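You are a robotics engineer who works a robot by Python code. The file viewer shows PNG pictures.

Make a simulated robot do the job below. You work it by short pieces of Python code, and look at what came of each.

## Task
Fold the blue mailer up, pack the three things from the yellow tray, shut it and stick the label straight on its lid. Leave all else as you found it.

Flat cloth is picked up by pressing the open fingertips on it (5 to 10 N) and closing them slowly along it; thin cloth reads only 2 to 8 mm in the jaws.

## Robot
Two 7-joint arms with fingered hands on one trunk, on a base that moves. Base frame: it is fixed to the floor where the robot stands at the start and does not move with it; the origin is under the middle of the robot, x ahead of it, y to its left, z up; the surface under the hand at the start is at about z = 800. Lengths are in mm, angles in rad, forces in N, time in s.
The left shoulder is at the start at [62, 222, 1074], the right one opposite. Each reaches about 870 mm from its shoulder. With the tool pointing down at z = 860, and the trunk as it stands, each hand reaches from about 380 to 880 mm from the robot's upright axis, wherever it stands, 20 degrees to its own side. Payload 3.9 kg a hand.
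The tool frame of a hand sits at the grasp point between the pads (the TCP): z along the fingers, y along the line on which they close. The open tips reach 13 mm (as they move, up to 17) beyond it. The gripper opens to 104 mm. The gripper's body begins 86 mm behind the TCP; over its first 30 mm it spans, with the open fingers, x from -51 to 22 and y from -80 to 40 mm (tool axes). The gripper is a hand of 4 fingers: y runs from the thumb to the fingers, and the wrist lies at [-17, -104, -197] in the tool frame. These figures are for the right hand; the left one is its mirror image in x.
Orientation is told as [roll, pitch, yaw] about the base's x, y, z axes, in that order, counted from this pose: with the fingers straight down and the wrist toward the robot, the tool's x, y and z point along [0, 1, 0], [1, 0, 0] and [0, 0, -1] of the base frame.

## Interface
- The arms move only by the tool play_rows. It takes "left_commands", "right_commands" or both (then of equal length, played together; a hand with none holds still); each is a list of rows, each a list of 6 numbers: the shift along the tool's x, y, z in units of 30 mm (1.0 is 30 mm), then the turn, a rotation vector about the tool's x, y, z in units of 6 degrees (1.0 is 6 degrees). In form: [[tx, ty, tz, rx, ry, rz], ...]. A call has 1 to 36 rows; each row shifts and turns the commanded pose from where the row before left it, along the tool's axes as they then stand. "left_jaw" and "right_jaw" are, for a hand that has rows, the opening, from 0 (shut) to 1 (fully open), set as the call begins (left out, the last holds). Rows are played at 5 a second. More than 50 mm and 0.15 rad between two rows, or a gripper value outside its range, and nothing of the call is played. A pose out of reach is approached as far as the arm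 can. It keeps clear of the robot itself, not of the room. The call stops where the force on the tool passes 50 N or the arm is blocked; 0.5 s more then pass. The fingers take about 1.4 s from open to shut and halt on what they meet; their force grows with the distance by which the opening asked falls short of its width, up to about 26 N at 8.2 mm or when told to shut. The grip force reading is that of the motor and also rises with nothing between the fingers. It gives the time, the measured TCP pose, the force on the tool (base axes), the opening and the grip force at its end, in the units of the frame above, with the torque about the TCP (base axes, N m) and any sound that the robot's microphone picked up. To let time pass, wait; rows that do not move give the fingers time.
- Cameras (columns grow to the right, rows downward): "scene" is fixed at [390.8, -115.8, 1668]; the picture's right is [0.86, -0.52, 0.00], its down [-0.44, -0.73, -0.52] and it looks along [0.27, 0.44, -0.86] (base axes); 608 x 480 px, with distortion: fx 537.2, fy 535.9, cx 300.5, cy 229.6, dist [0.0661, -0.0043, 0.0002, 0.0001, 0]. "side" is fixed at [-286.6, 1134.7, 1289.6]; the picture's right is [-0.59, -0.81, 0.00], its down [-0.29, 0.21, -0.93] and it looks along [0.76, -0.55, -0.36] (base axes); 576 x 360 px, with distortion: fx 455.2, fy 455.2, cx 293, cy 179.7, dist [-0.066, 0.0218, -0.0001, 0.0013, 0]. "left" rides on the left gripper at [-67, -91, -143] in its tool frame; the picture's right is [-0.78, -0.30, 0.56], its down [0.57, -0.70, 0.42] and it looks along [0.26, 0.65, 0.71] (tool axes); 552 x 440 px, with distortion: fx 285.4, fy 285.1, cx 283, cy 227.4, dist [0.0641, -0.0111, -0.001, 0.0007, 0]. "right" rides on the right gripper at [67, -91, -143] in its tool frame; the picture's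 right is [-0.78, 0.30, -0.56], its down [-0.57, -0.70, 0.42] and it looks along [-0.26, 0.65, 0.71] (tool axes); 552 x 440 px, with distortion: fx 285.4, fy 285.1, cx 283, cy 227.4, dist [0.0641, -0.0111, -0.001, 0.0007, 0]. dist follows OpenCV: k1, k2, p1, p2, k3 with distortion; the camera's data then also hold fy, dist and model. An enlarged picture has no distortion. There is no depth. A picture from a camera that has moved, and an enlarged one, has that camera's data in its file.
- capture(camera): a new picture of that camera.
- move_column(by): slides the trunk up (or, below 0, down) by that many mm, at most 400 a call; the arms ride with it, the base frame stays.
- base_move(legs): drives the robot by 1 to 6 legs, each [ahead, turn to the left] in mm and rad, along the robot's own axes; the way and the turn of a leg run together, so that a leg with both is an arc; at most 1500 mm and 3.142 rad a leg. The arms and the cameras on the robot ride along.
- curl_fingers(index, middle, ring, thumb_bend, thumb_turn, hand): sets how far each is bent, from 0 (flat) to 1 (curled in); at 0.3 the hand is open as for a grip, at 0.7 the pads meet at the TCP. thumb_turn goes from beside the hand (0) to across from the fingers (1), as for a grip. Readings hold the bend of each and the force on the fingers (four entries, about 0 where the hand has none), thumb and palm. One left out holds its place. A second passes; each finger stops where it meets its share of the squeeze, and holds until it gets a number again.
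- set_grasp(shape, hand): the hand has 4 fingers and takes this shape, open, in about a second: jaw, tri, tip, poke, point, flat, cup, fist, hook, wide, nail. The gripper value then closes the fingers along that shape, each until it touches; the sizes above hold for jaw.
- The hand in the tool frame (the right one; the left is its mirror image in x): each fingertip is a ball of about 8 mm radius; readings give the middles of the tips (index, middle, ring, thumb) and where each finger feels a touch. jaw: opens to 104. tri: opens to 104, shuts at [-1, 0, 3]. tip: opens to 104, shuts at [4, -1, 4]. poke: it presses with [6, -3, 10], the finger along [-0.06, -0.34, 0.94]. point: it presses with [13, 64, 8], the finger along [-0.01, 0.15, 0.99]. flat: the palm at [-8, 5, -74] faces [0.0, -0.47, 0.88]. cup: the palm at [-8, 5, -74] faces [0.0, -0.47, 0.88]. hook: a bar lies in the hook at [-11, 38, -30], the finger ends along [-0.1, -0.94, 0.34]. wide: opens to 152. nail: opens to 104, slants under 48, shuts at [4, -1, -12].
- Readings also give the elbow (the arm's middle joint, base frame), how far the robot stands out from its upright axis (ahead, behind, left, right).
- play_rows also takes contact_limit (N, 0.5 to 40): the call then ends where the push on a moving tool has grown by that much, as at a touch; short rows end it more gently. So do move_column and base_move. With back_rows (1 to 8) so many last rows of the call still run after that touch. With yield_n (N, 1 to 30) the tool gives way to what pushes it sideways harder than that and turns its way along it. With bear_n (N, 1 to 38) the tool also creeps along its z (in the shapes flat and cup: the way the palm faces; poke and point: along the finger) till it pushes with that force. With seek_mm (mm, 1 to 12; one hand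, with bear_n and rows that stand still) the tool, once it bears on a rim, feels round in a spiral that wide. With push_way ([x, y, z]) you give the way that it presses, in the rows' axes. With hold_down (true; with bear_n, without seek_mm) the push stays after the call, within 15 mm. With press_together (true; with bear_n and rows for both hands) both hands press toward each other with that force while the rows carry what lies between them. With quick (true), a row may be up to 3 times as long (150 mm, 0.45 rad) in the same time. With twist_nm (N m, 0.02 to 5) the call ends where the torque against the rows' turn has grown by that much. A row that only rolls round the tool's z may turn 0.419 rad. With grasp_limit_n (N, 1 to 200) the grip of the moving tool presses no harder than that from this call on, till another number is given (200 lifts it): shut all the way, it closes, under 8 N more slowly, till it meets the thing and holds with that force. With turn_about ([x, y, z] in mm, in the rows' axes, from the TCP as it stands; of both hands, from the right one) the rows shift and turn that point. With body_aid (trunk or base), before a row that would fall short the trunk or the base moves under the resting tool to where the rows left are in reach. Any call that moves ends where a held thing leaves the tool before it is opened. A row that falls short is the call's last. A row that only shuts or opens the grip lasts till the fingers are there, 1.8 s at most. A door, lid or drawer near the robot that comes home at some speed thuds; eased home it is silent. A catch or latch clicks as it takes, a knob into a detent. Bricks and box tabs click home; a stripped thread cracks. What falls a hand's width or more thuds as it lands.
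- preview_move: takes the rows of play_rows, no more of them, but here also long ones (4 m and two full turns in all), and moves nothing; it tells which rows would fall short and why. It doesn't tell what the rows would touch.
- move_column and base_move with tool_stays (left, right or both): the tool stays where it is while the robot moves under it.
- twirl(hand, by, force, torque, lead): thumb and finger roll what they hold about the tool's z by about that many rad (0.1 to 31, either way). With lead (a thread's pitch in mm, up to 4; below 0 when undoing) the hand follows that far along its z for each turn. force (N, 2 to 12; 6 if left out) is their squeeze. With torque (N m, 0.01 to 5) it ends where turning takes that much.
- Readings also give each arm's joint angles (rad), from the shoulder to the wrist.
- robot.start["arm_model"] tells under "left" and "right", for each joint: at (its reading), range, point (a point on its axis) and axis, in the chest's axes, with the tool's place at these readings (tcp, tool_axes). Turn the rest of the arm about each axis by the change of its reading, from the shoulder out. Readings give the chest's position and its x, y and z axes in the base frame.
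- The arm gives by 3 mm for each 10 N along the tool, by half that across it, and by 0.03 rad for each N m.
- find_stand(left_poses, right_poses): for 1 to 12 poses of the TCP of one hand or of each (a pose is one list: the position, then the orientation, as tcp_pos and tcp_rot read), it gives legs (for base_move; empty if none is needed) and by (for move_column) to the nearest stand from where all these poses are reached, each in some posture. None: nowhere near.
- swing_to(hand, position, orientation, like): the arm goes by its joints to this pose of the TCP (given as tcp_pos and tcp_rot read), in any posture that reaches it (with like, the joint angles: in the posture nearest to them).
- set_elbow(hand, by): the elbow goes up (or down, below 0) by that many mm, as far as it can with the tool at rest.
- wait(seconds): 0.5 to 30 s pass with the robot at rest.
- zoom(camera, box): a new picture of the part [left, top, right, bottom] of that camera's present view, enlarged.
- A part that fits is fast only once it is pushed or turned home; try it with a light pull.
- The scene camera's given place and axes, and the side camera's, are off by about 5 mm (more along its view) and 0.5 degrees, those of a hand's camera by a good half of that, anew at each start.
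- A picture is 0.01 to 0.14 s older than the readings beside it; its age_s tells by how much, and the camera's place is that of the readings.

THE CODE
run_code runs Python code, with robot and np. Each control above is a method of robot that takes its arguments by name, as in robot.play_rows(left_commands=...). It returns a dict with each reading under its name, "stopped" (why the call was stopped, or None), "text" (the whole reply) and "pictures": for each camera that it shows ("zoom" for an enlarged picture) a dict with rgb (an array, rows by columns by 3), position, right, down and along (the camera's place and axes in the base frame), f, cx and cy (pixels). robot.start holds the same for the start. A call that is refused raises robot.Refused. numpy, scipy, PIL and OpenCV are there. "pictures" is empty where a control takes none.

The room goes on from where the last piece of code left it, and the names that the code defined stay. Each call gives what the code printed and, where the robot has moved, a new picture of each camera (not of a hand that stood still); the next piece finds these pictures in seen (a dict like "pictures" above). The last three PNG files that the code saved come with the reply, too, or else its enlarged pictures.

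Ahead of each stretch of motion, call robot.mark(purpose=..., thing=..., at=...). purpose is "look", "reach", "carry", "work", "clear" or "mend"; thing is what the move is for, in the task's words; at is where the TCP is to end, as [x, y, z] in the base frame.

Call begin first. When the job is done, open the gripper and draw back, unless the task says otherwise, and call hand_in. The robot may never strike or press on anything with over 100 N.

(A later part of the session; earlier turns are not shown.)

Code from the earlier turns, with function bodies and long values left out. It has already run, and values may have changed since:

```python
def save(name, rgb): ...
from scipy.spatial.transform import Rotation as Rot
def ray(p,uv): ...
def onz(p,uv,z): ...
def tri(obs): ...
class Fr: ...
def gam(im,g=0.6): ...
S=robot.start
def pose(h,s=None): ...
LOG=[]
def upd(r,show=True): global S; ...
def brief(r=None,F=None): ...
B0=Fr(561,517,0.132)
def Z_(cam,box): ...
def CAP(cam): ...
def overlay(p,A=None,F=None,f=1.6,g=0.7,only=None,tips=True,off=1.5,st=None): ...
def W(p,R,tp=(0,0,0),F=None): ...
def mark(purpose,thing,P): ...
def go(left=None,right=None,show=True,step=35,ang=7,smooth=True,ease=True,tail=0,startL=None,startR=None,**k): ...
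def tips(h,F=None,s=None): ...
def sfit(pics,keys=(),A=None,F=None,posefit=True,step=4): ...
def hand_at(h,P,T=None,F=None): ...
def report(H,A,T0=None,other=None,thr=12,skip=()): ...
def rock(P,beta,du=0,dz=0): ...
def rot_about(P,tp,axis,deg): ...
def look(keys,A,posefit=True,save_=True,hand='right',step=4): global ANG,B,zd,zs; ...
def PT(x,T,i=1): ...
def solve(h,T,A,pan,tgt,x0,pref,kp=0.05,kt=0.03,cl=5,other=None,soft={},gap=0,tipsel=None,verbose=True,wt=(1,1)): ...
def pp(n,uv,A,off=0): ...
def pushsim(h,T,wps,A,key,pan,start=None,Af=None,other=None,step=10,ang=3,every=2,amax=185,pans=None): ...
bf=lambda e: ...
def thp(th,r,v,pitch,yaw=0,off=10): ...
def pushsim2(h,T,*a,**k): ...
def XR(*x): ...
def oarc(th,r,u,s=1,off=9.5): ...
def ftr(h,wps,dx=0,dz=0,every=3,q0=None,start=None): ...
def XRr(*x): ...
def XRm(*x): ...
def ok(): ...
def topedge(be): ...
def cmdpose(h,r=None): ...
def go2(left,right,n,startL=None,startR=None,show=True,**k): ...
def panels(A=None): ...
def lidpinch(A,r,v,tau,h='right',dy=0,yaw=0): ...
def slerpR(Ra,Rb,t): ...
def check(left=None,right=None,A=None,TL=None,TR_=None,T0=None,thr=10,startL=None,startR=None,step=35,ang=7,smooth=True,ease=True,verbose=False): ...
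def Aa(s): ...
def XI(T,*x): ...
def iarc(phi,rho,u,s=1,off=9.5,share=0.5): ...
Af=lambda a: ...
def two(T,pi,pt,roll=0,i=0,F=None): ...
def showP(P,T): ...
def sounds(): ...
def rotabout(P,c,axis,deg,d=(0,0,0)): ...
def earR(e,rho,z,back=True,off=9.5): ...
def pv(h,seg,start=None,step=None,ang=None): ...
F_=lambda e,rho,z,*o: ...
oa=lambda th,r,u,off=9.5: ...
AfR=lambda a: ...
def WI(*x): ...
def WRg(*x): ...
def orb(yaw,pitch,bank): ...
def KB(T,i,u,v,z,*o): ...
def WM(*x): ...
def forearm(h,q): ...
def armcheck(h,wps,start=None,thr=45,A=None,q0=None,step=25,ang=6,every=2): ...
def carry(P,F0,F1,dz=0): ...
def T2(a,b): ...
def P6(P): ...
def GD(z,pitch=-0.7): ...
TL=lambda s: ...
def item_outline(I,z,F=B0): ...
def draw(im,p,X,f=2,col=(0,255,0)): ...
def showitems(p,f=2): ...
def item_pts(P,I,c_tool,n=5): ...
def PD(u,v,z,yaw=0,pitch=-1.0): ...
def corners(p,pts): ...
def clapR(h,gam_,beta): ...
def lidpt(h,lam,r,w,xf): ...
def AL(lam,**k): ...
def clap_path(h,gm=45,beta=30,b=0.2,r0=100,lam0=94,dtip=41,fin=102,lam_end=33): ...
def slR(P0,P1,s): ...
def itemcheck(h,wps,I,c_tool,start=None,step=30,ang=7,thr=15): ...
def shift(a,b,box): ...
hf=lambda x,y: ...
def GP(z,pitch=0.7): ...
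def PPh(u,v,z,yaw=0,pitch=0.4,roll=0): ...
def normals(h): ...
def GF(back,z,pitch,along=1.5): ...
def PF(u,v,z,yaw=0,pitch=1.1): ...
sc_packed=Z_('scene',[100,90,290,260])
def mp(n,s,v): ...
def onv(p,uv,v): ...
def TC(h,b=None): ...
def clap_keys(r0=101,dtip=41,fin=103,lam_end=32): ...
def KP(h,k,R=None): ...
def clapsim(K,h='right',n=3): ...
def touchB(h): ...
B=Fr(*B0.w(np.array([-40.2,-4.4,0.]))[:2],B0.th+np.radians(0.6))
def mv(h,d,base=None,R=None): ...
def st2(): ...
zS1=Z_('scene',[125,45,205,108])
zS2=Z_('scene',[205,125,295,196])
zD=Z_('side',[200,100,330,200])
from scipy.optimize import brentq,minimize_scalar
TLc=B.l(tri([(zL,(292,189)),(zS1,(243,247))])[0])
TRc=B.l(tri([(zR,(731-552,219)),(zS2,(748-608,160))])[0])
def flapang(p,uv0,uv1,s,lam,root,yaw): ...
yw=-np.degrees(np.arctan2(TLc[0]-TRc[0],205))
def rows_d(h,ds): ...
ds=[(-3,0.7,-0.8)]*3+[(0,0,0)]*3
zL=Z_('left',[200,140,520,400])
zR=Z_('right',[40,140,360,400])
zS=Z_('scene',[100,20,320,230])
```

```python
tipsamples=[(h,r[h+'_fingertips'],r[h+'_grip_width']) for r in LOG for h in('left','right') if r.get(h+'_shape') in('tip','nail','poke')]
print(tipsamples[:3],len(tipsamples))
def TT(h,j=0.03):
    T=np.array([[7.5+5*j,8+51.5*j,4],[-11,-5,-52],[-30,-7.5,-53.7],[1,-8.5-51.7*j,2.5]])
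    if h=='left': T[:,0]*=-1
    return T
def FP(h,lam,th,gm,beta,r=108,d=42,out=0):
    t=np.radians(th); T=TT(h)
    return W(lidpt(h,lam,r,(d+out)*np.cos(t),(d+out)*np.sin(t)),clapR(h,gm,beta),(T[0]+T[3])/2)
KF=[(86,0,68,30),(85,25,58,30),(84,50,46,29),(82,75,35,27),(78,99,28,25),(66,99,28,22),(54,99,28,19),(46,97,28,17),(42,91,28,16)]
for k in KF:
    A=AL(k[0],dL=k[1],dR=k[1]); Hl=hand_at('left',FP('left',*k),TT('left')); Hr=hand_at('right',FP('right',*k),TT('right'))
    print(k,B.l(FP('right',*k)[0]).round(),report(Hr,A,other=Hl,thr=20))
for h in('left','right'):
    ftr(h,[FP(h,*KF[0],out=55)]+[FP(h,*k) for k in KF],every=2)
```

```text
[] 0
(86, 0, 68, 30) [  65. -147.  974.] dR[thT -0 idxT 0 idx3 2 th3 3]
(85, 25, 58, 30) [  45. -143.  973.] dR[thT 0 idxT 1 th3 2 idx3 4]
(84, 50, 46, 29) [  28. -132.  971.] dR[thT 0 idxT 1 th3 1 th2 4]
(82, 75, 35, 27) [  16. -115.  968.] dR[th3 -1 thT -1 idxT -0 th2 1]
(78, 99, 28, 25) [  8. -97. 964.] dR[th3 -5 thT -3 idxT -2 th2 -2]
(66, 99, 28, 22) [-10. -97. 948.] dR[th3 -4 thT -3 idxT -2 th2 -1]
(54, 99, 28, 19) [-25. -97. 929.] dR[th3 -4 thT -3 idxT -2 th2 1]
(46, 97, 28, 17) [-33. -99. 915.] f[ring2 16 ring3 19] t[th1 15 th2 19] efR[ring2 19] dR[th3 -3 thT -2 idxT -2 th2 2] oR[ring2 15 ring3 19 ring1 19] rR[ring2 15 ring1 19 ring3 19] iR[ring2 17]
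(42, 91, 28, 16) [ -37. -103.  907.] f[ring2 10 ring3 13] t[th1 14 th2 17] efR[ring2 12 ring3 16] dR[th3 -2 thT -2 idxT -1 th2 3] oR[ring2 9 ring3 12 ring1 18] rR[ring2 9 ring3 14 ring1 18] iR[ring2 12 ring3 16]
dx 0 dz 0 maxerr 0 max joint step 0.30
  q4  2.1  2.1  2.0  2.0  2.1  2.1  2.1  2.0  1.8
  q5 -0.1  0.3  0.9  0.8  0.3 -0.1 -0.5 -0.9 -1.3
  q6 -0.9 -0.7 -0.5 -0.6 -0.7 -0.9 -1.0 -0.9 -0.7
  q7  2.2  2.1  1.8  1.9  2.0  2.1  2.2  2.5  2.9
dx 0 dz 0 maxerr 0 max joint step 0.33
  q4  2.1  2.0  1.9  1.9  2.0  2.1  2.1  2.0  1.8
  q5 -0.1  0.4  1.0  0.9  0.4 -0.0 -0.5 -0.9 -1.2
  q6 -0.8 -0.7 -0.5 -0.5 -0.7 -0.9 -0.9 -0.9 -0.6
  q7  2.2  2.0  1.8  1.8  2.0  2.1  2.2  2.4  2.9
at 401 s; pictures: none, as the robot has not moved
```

```python
B=Fr(*B0.w(np.array([-43,-9,0.]))[:2],B0.th+np.radians(0.5))
pre={h:FP(h,85,0,68,30,d=47,out=58) for h in('left','right')}
w={h:[mv(h,(12,-22,3)),pre[h]] for h in pre}
check(left=w['left'],right=w['right'],A=AL(80,dL=2,dR=2),TL=TC('left'),TR_=TC('right'),thr=15,step=20); go(left=w['left'],right=w['right'],dry=True,step=20,ang=5)
mark('mend','blue mailer dust flaps',pre['right'])
go(left=w['left'],right=w['right'],step=20,ang=5); ok()
for h in('left','right'): upd(robot.set_grasp(shape='tip',hand=h),show=False); print(S[h+'_fingertips'])
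brief()
zL=Z_('left',[200,140,520,400]); zR=Z_('right',[40,140,360,400]); zS=Z_('scene',[100,20,340,250])
B,ANG=sfit([zS,Z_('side',[170,90,450,300])],['l','t'],AL(85,dL=1,dR=1),posefit=True,step=3)
save('a.png',overlay(CAP('left'),f=2,g=0.55)); save('b.png',overlay(CAP('right'),f=2,g=0.55)); save('c.png',overlay(zS,f=2))
```

```text
0 L: dL[idx3 -0 idxT 2 idx2 2] | R: dR[idx3 -6 idx2 -4 idxT 1 idx1 14]
1 L:  | R: dR[idx3 13 idxT 14 idx2 14]
8 rows
every row is in reach
left fingertips at the last pose, as now bent (base frame): [[611.0, 766.0, 952.0], [613.0, 786.0, 919.0], [590.0, 783.0, 900.0], [547.0, 781.0, 1094.0]]
right fingertips at the last pose, as now bent (base frame): [[696.0, 268.0, 951.0], [697.0, 257.0, 920.0], [675.0, 253.0, 900.0], [633.0, 242.0, 1094.0]]
t 403.6 stopped: None
  L box [ 62.2 210.2 973.7] rpy [-77.7  27.4  24.7] F [-0.5  0.4  0.1] w 141.7 ff [0.1, 0.0, 0.0, 0.1, 0.0, 0.1]
  R box [  62.8 -210.6  975.1] rpy [ 78.   27.7 -25. ] F [-0.7  0.4  0.1] w 145.2 ff [0.1, 0.0, 0.0, 0.0, 0.1, 0.0]
[[-11.4, 59.1, 3.7], [11.0, -3.2, -44.6], [29.7, -6.7, -47.6], [-7.8, -60.2, 1.0]]
[[12.4, 58.3, 4.0], [-11.2, -2.2, -43.8], [-30.7, -6.8, -51.1], [6.8, -61.1, 1.0]]
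t 405.4 stopped: None
  L box [ 64.6 209.  974.1] rpy [-77.6  27.4  24.9] F [ 0.7  0.3 -0.3] w 100.7 ff [0.0, 0.0, 0.0, 0.0, 0.0, 0.0]
  R box [  62.6 -210.1  974.7] rpy [ 77.9  27.7 -25.2] F [ 0.1  0.5 -0.4] w 103.9 ff [0.0, 0.0, 0.0, 0.0, 0.0, 0.0]
pose in B0 [-42.8  -9.3] 0.32 deg {'l': np.float64(7.5), 't': np.float64(47.1)} cost 641 -> 481
at 405 s; pictures: scene, right, left, side, a.png, b.png, c.png
```

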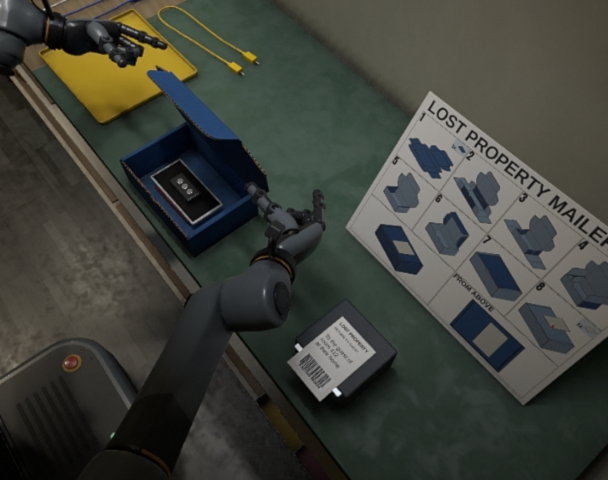

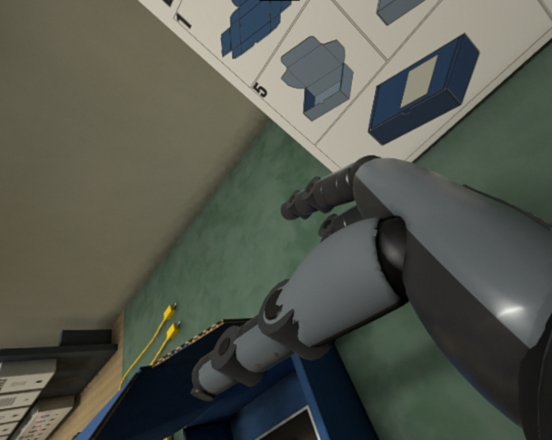

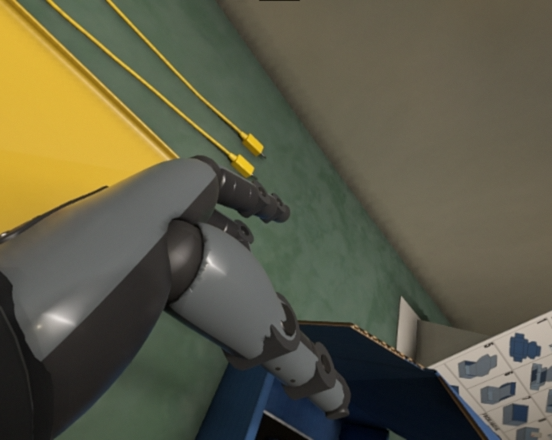

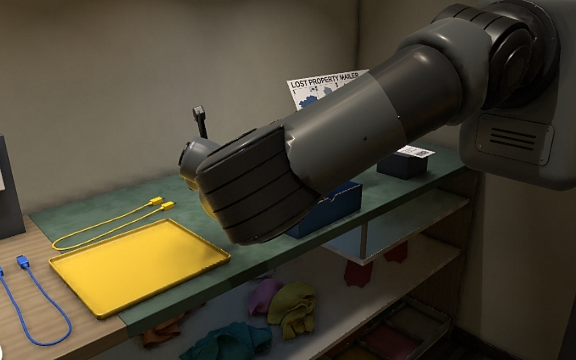

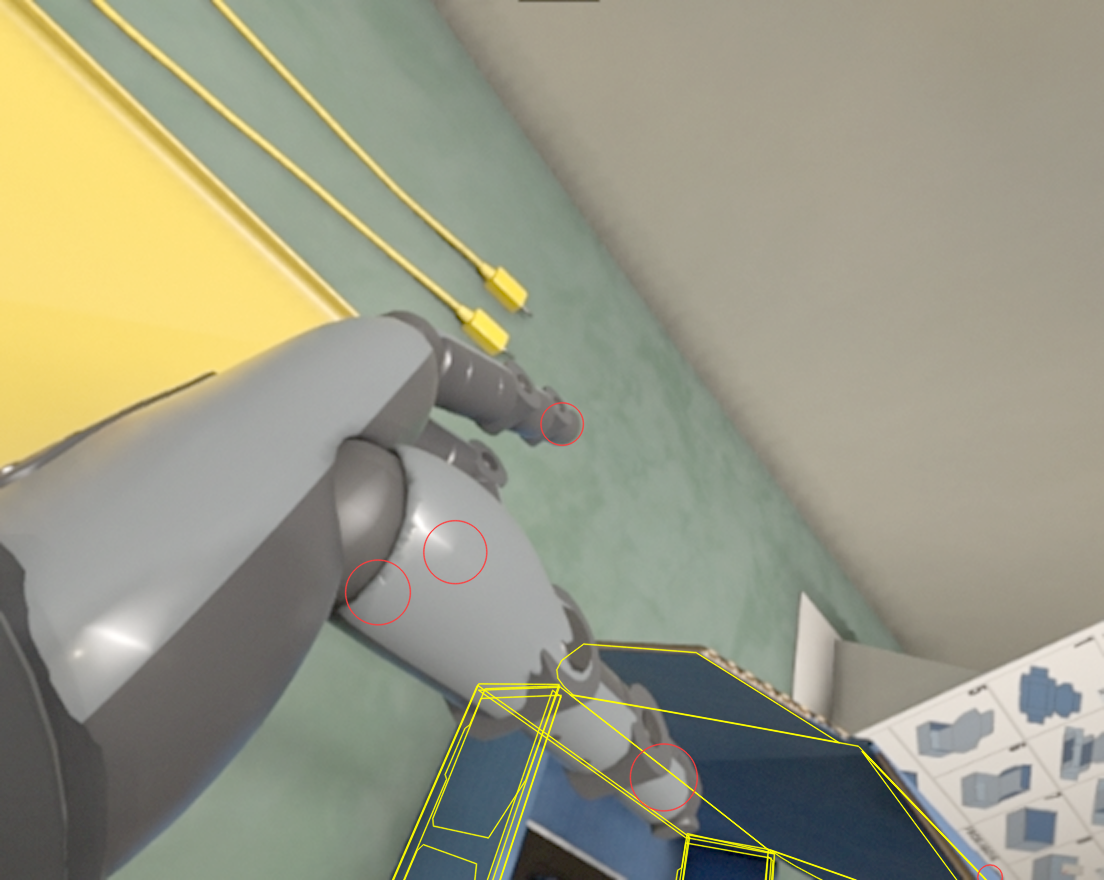

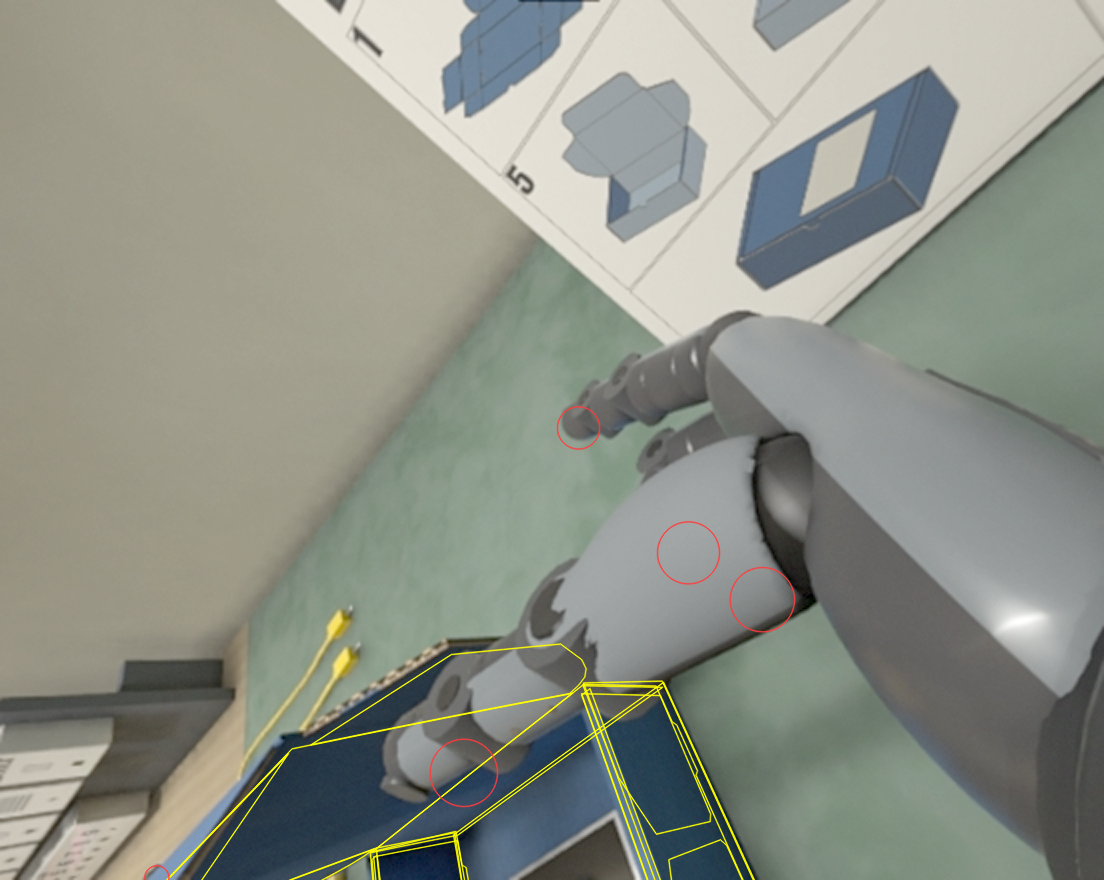

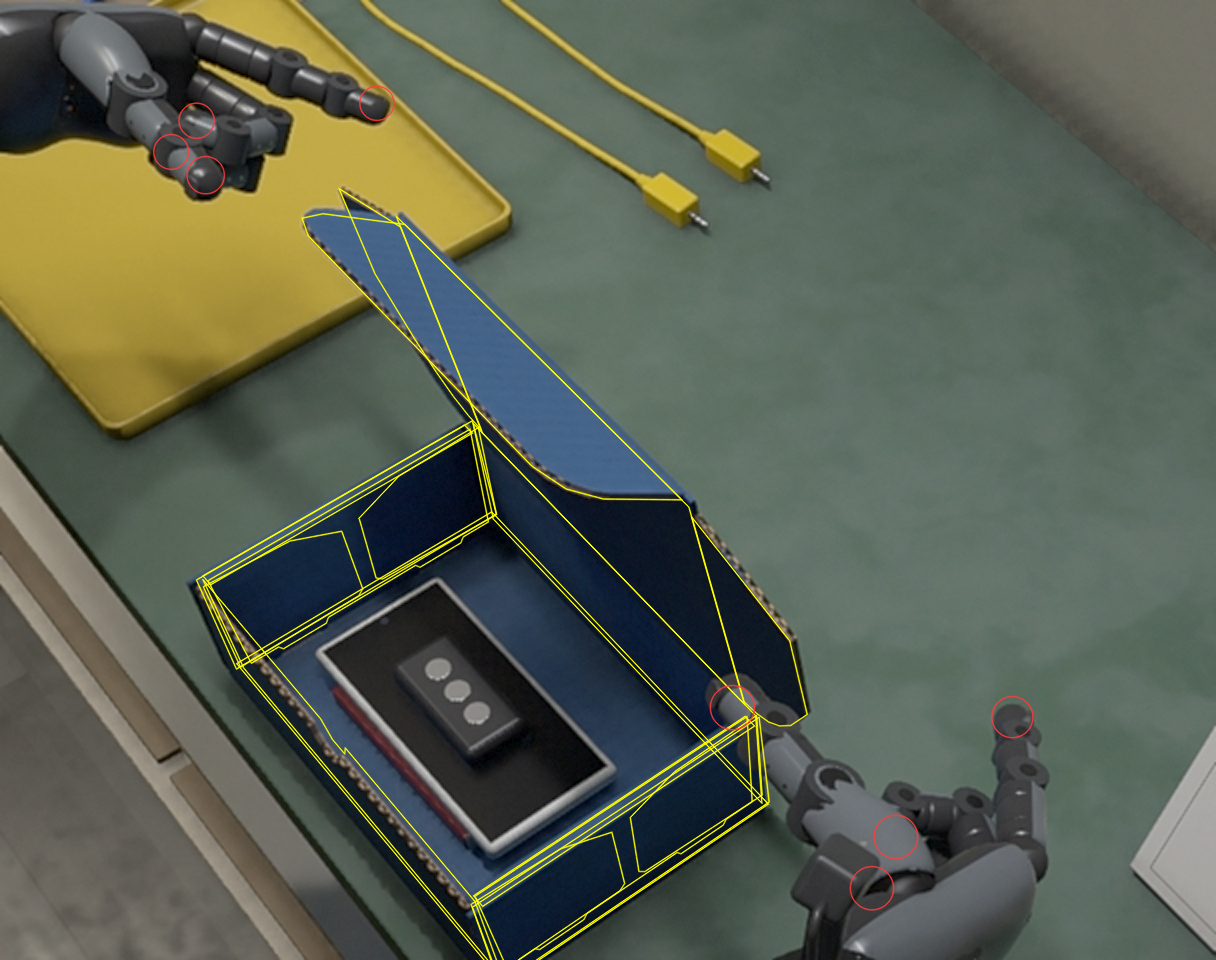

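```python
_lidpt0=lidpt
def lidpt(h,lam,r,w,xf): return _lidpt0(h,lam,r,w,xf)+np.array([1.0,0,1.5])
def TT(h,j=0.03):
    T=np.array([[6+6*j,8+51.5*j,4],[-11,-5,-50],[-30,-7.5,-53],[2.5,-8.5-51.7*j,2.5]])
    if h=='left': T[:,0]*=-1
    return T
def FP(h,lam,th,gm,beta,r=106,d=46,out=0):
    t=np.radians(th); T=TT(h)
    return W(lidpt(h,lam,r,(d+out)*np.cos(t),(d+out)*np.sin(t)),clapR(h,gm,beta),(T[0]+T[3])/2)
g={h:FP(h,84.5,0,70,28) for h in('left','right')}
check(left=[g['left']],right=[g['right']],TL=TT('left',0.4),TR_=TT('right',0.4),thr=14,step=15)
mark('reach','blue mailer dust flaps',g['right'])
go(left=[g['left']],right=[g['right']],step=14,left_jaw=0.35,right_jaw=0.35,tail=1); ok()
print(tips('left')[[0,3]],tips('right')[[0,3]])
if max(S['left_finger forces'][:5]+S['right_finger forces'][:5])<1:
    upd(robot.play_rows(left_commands=[[0]*6]*6,right_commands=[[0]*6]*6,left_jaw=0,right_jaw=0,grasp_limit_n=11))
    for h in('left','right'): print(S[h+'_fingertips'],touchB(h),np.round(np.array(S.get(h+'_mean force',[0,0,0]))@B.R,1))
zS=Z_('scene',[100,20,340,250])
save('a.png',overlay(Z_('left',[200,140,520,400]),f=2,g=0.55)); save('b.png',overlay(Z_('right',[40,140,360,400]),f=2,g=0.55)); save('c.png',overlay(zS,f=2))
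```

```text
2 L: dL[thT 13] | R: dR[thT 13]
3 L: dL[thT 12] | R: dR[thT 12]
4 L: dL[thT 12] | R: dR[thT 12]
5 L: dL[thT 12] | R: dR[thT 12]
6 rows
t 407.3 stopped: None
  L box [ 63.6 151.2 972.5] rpy [-79.8  26.6  22.9] F [-0.1  0.5 -0.6] w 34.3 ff [0.0, 0.0, 0.0, 0.0, 0.0, 0.0]
  R box [  63.9 -152.2  975.1] rpy [ 79.6  26.3 -22.2] F [-0.6  1.   0.5] w 35.6 ff [0.1, 0.1, 0.0, 0.1, 0.1, 0.1]
[[ 89.7 156.7 968.9]
 [ 42.1 138.7 984.2]] [[  89.9 -157.3  971.8]
 [  43.4 -140.8  986.4]]
t 410.0 stopped: None
  L box [ 62.9 150.4 972.9] rpy [-79.8  26.6  22.7] F [-0.6 -1.3  0.9] w 0.0 ff [8.5, 0.1, 0.0, 0.1, 8.8, 0.0]
  R box [  63.8 -151.7  975.1] rpy [ 79.8  26.3 -22.1] F [ 0.2  0.2 -0.6] w 0.0 ff [10.0, 0.0, 0.0, 0.0, 9.8, 0.1]
[[-6.7, 7.5, 3.6], [11.5, -2.6, -56.2], [29.5, -5.9, -63.2], [1.2, -3.8, 2.5]] [array([ 68.7, 149.2, 976.1]), array([ 64.4, 146.2, 973.3])] [-0.  -0.7  0.6]
[[6.6, 2.9, 4.1], [-10.6, -2.5, -55.1], [-30.5, -5.7, -63.3], [-1.2, -8.7, 3.8]] [array([  65.1, -148.2,  978.4]), array([  63.3, -146.9,  977. ])] [ 0.2  0.3 -0. ]
at 410 s; pictures: scene, right, left, side, a.png, b.png, c.png
```

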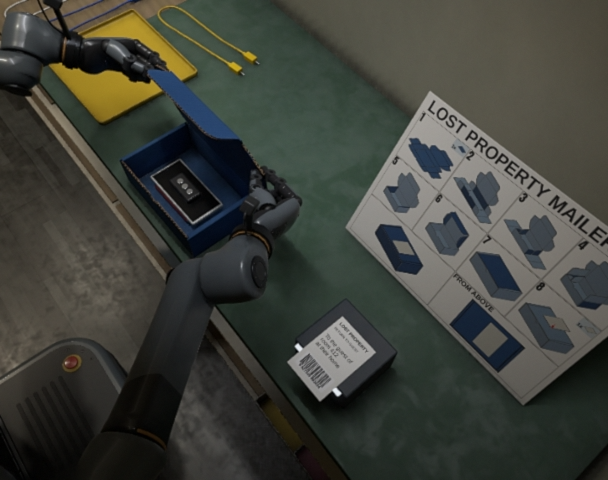

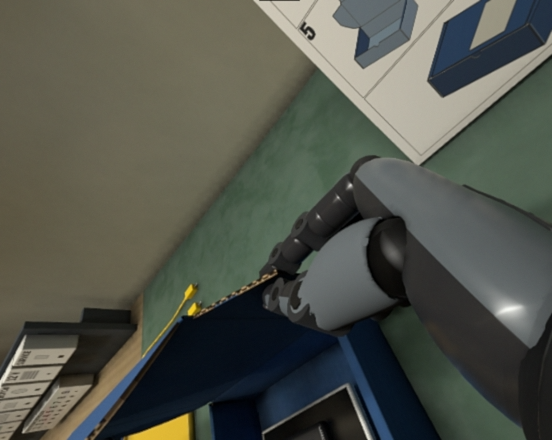

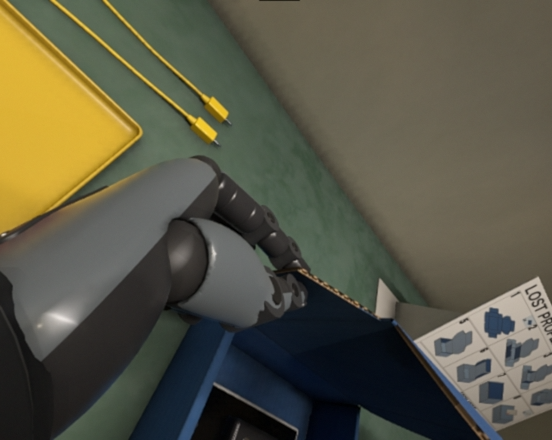

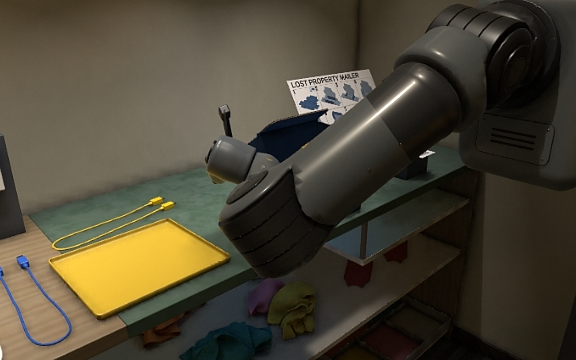

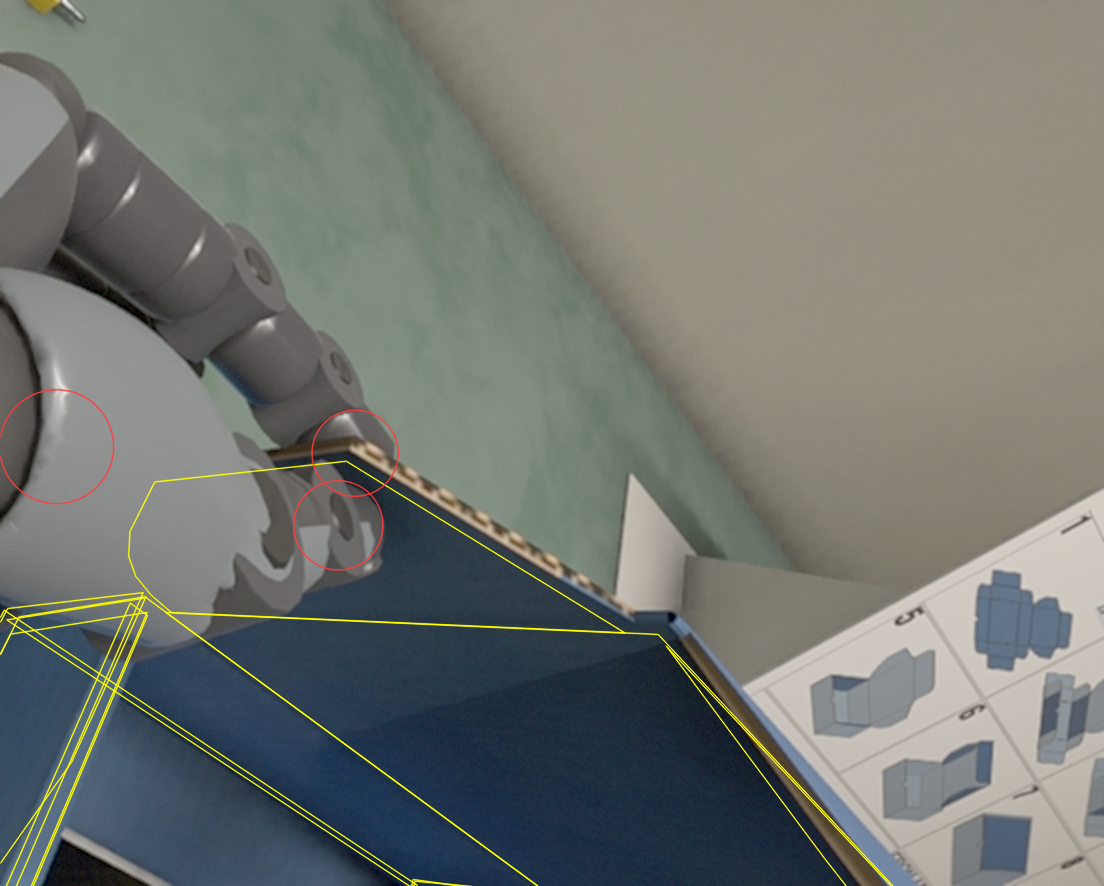

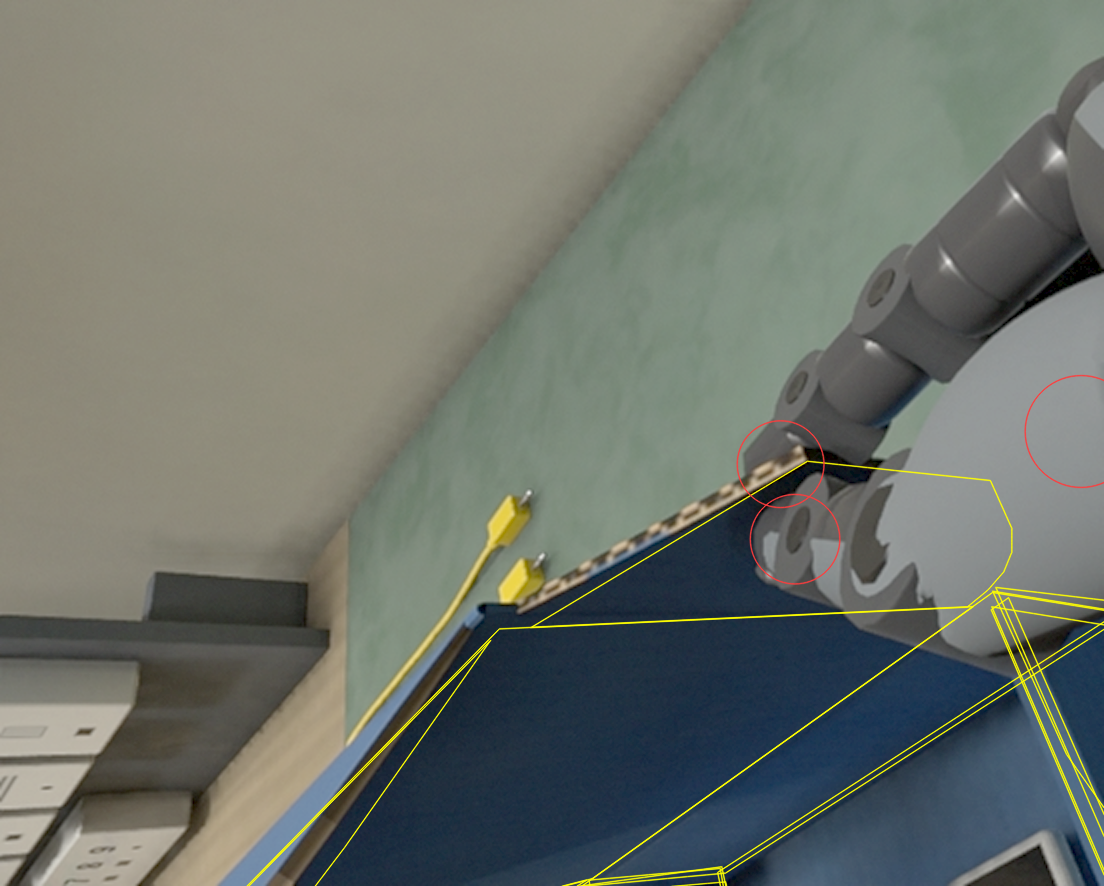

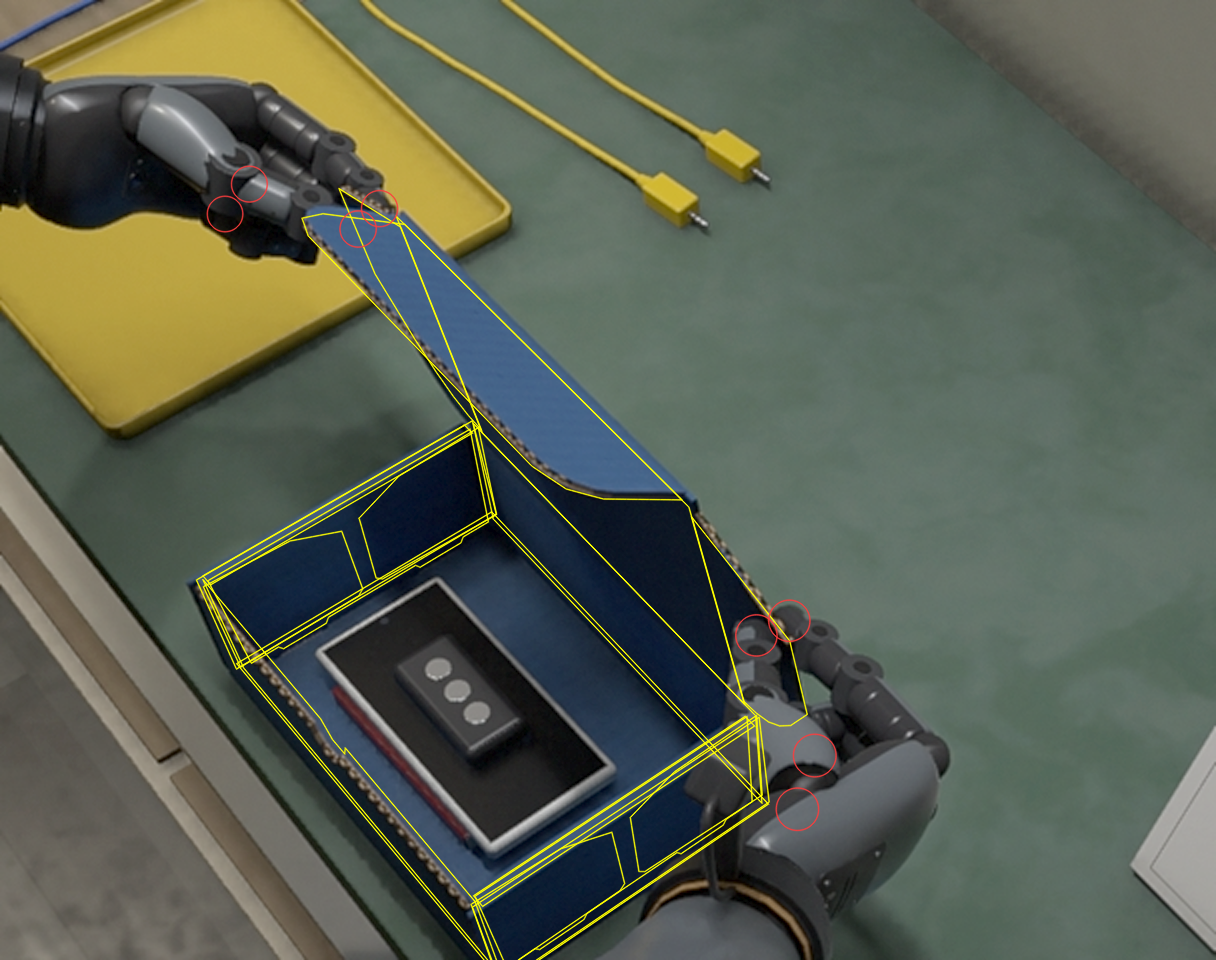

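```python
K1=[(84.5,6,57,28),(84.5,20,48,28),(84.5,35,42,28),(84,52,37,27)]
wl=[FP('left',*k) for k in K1]; wr=[FP('right',*k) for k in K1]
go(left=wl,right=wr,dry=True,step=5,ang=3,ease=False)
mark('work','blue mailer dust flaps',FP('right',78,99,28,25))
go(left=wl,right=wr,step=5,ang=3,ease=False,left_jaw=0,right_jaw=0,grasp_limit_n=200,tail=2)
def st3():
    for h in('left','right'): print(' ',h,S[h+'_fingertips'][0],S[h+'_fingertips'][3],touchB(h),'mean F',np.round(np.array(S.get(h+'_mean force',[0,0,0]))@B.R,1),S[h+'_moment'],np.round(S[h+'_joint angles'],2))
st3(); A=AL(84,dL=52,dR=52)
zS=Z_('scene',[100,20,340,250])
save('a.png',overlay(Z_('left',[200,140,520,400]),A,f=2,g=0.55)); save('b.png',overlay(Z_('right',[40,140,360,400]),A,f=2,g=0.55)); save('c.png',overlay(zS,A,f=2))
```

```text
every row is in reach
left fingertips at the last pose, as now bent (base frame): [[533.0, 642.0, 973.0], [473.0, 661.0, 981.0], [458.0, 661.0, 967.0], [524.0, 632.0, 969.0]]
right fingertips at the last pose, as now bent (base frame): [[574.0, 375.0, 971.0], [526.0, 336.0, 978.0], [510.0, 332.0, 965.0], [563.0, 381.0, 968.0]]
t 413.1 stopped: None
  L box [ 26.3 140.4 969.9] rpy [-68.2  15.9  56.6] F [-0.5  9.4  0.5] w 0.0 ff [27.8, 0.0, 0.0, 0.0, 24.2, 0.0]
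  R box [  26.2 -136.5  967.9] rpy [ 68.   15.8 -56.7] F [-0.4 -9.6  1.5] w 0.0 ff [30.0, 0.0, 0.0, 0.0, 24.0, 0.0]
  left [-6.8, 8.4, 4.3] [2.7, -0.5, 1.3] [array([ 33.2, 143.5, 971.6]), array([ 30.5, 142. , 968.8])] mean F [-0.9 10.4  0.3] [-0.17, 0.04, 0.03] [-0.    0.54 -0.6   2.09 -0.41 -1.    2.56]
  right [6.6, 3.4, 3.9] [-1.3, -4.7, 2.0] [array([  31.6, -135.8,  970.7]), array([  28.3, -135.2,  968.1])] mean F [ 0.  -8.6  0.8] [0.14, 0.01, -0.17] [ 0.04  0.6  -0.61  2.07 -0.35 -0.96  2.56]
at 413 s; pictures: scene, right, left, side, a.png, b.png, c.png
```

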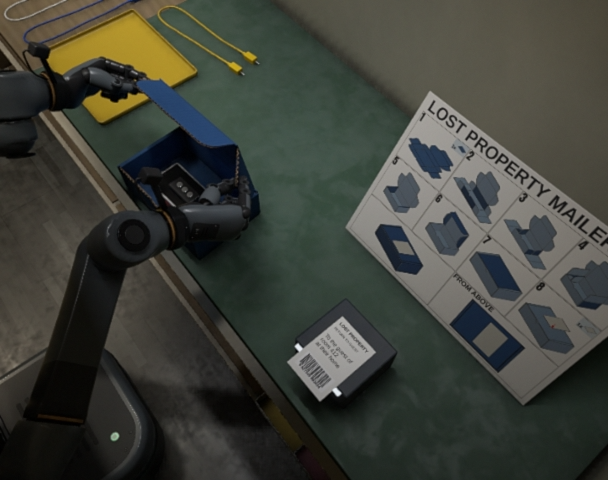

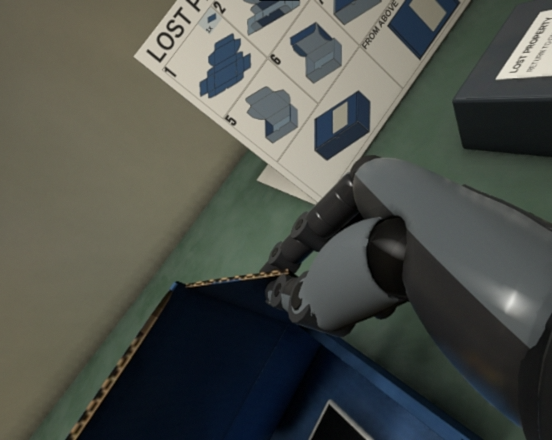

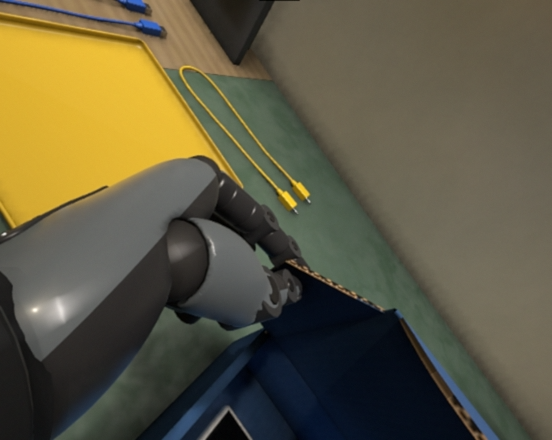

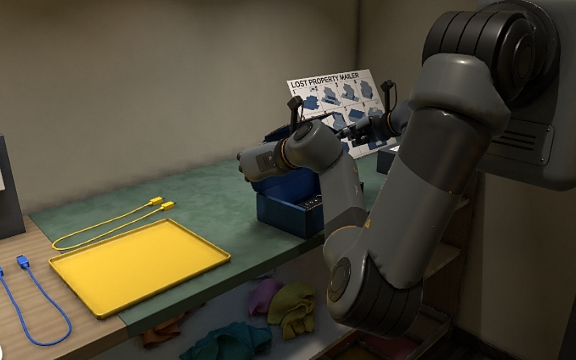

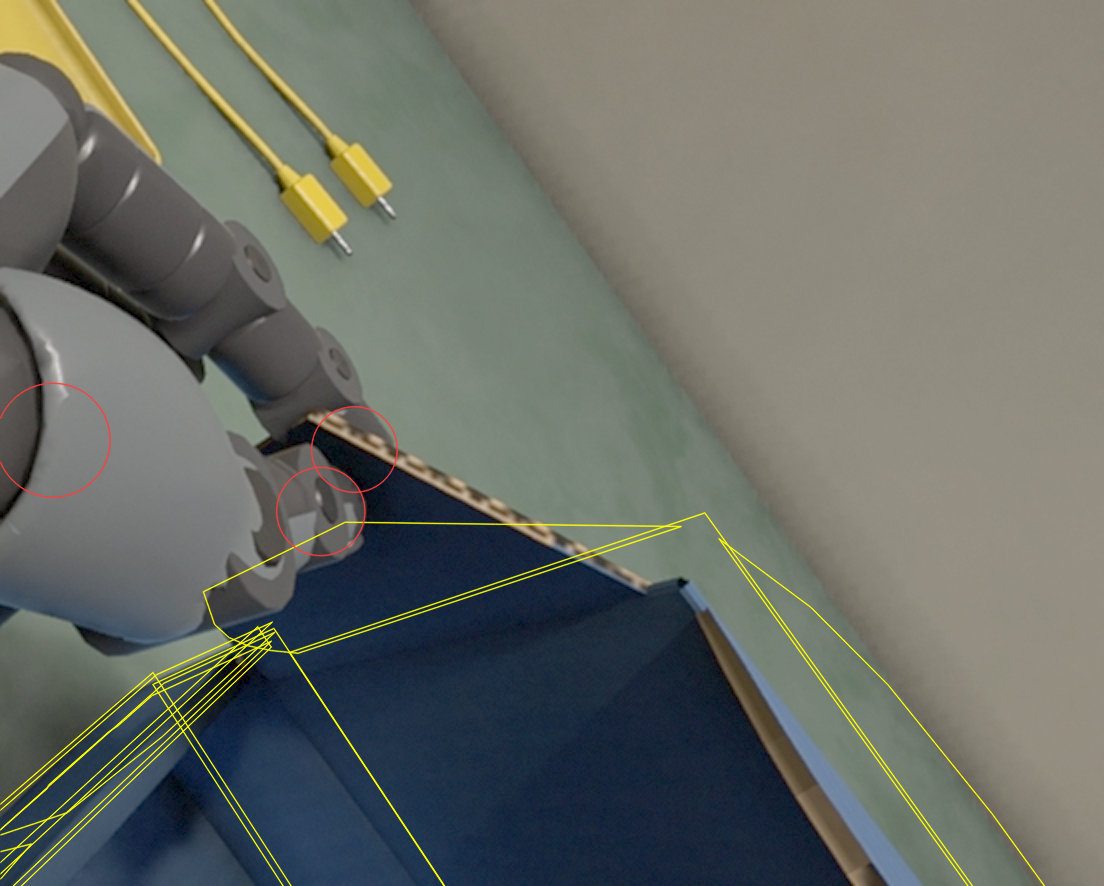

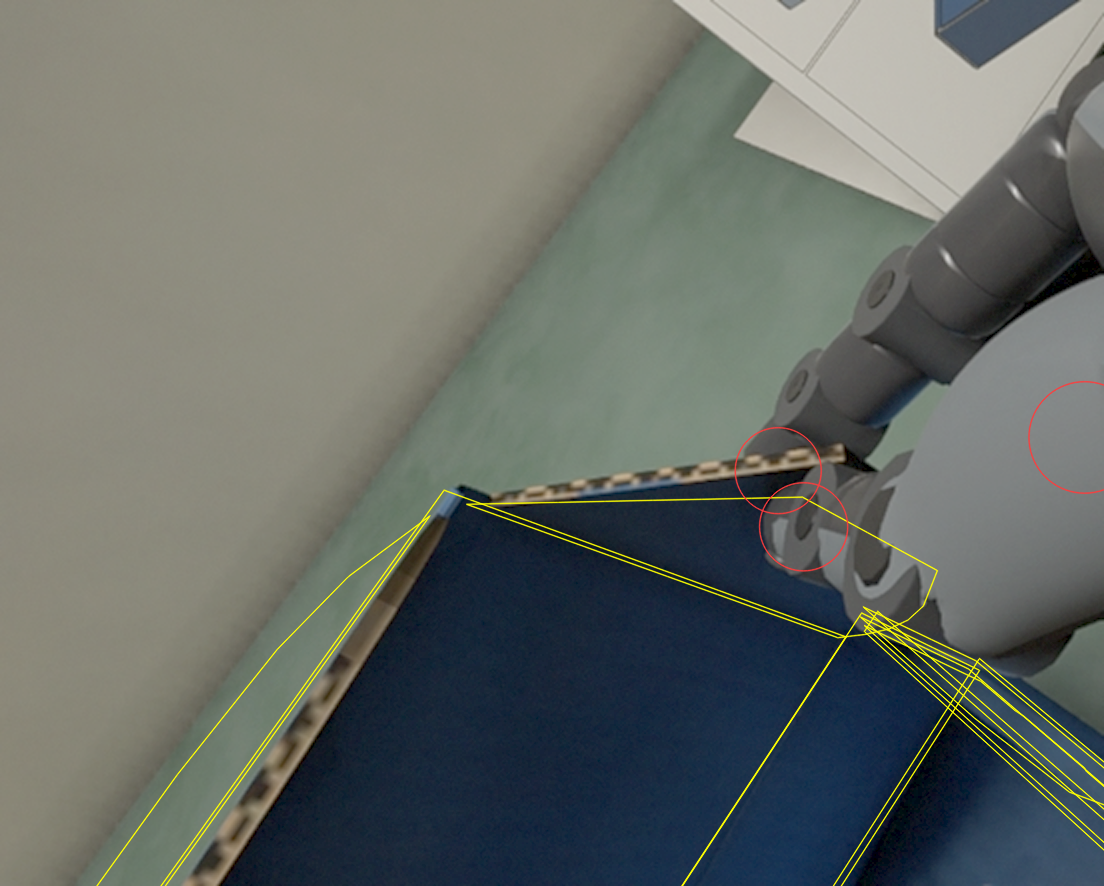

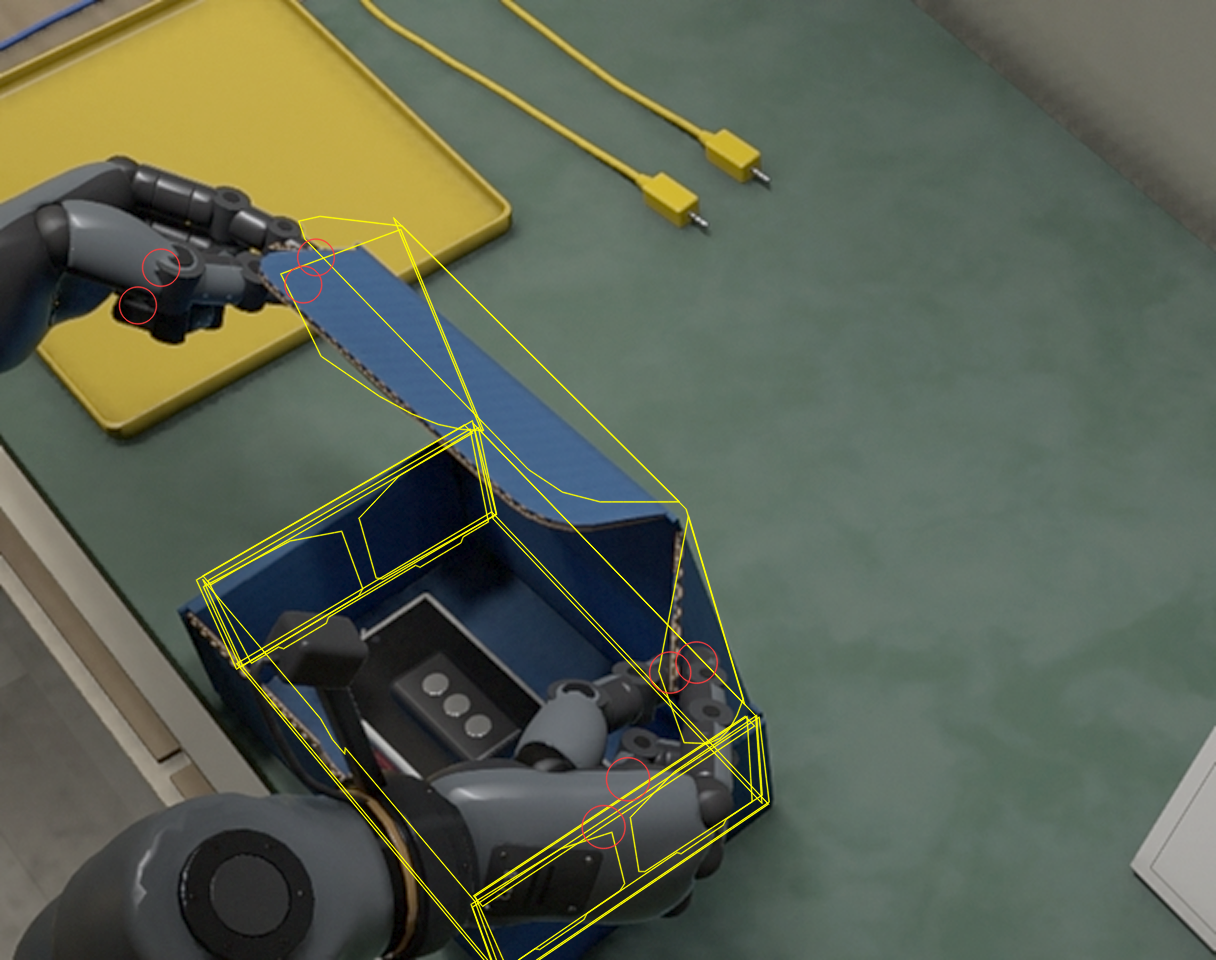

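```python
zL=Z_('left',[200,140,520,400]); zR=Z_('right',[40,140,360,400])
TLc=B.l(tri([(zL,hf(684,581)),(zS,hf(360,246))])[0]); TRc=B.l(tri([(zR,hf(461,490)),(zS,hf(679,519))])[0]); print(TLc.round(1),TRc.round(1))
def pinchpt(h): t=touchB(h); return np.mean(t,0)
def state(TLc,TRc,zh=871.):
    e=TLc-TRc; yw=-np.arctan2(e[0],e[1]); print('lid yaw %.1f'%np.degrees(yw))
    return yw
yw=state(TLc,TRc)
print('left front corner',B.l(onz(zS,hf(180,610),871)).round(1),'before',B.l(onz(zS,hf(189,584),871)).round(1),'right back corner',B.l(onz(zS,hf(768,716),871)).round(1))
Bt=Fr(*B.w(np.array([-5,-4,0.]))[:2],B.th+yw)
Bk=B; B=Bt
B,A2=sfit([zS,zL,zR],['l','dL','dR'],AL(80,dL=25,dR=48),posefit=True,step=3)
lam=180-A2['b']-A2['l']; print('lam',lam)
for h in('left','right'):
    q=pinchpt(h)-lidpt(h,lam,0,0,0); a=np.radians(lam); s=1 if h=='left' else -1
    r=q@[-np.cos(a),0,np.sin(a)]; x=q@[-np.sin(a),0,-np.cos(a)]; w=s*q[1]; print(h,'r %.1f d %.1f th %.1f'%(r,np.hypot(x,w),np.degrees(np.arctan2(x,w))))
save('a.png',overlay(zL,A2,f=2,g=0.55)); save('b.png',overlay(zR,A2,f=2,g=0.55)); save('c.png',overlay(zS,A2,f=2))
```

```text
[  40.9   98.9 1010.8] [  54.1 -105.  1011.8]
lid yaw 3.7
left front corner [-89.4  99.9 871. ] before [-78.8 110.2 871. ] right back corner [  77.6 -115.   871. ]
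pose in B0 [-45.4 -15.2] 4.55 deg {'l': np.float64(12.9), 'dL': np.float64(19.6), 'dR': np.float64(50.8)} cost 15412 -> 14296
lam 79.09688200718229
left r 103.4 d 45.0 th 15.5
right r 106.8 d 45.1 th 49.3
at 413 s; pictures: a.png, b.png, c.png
```

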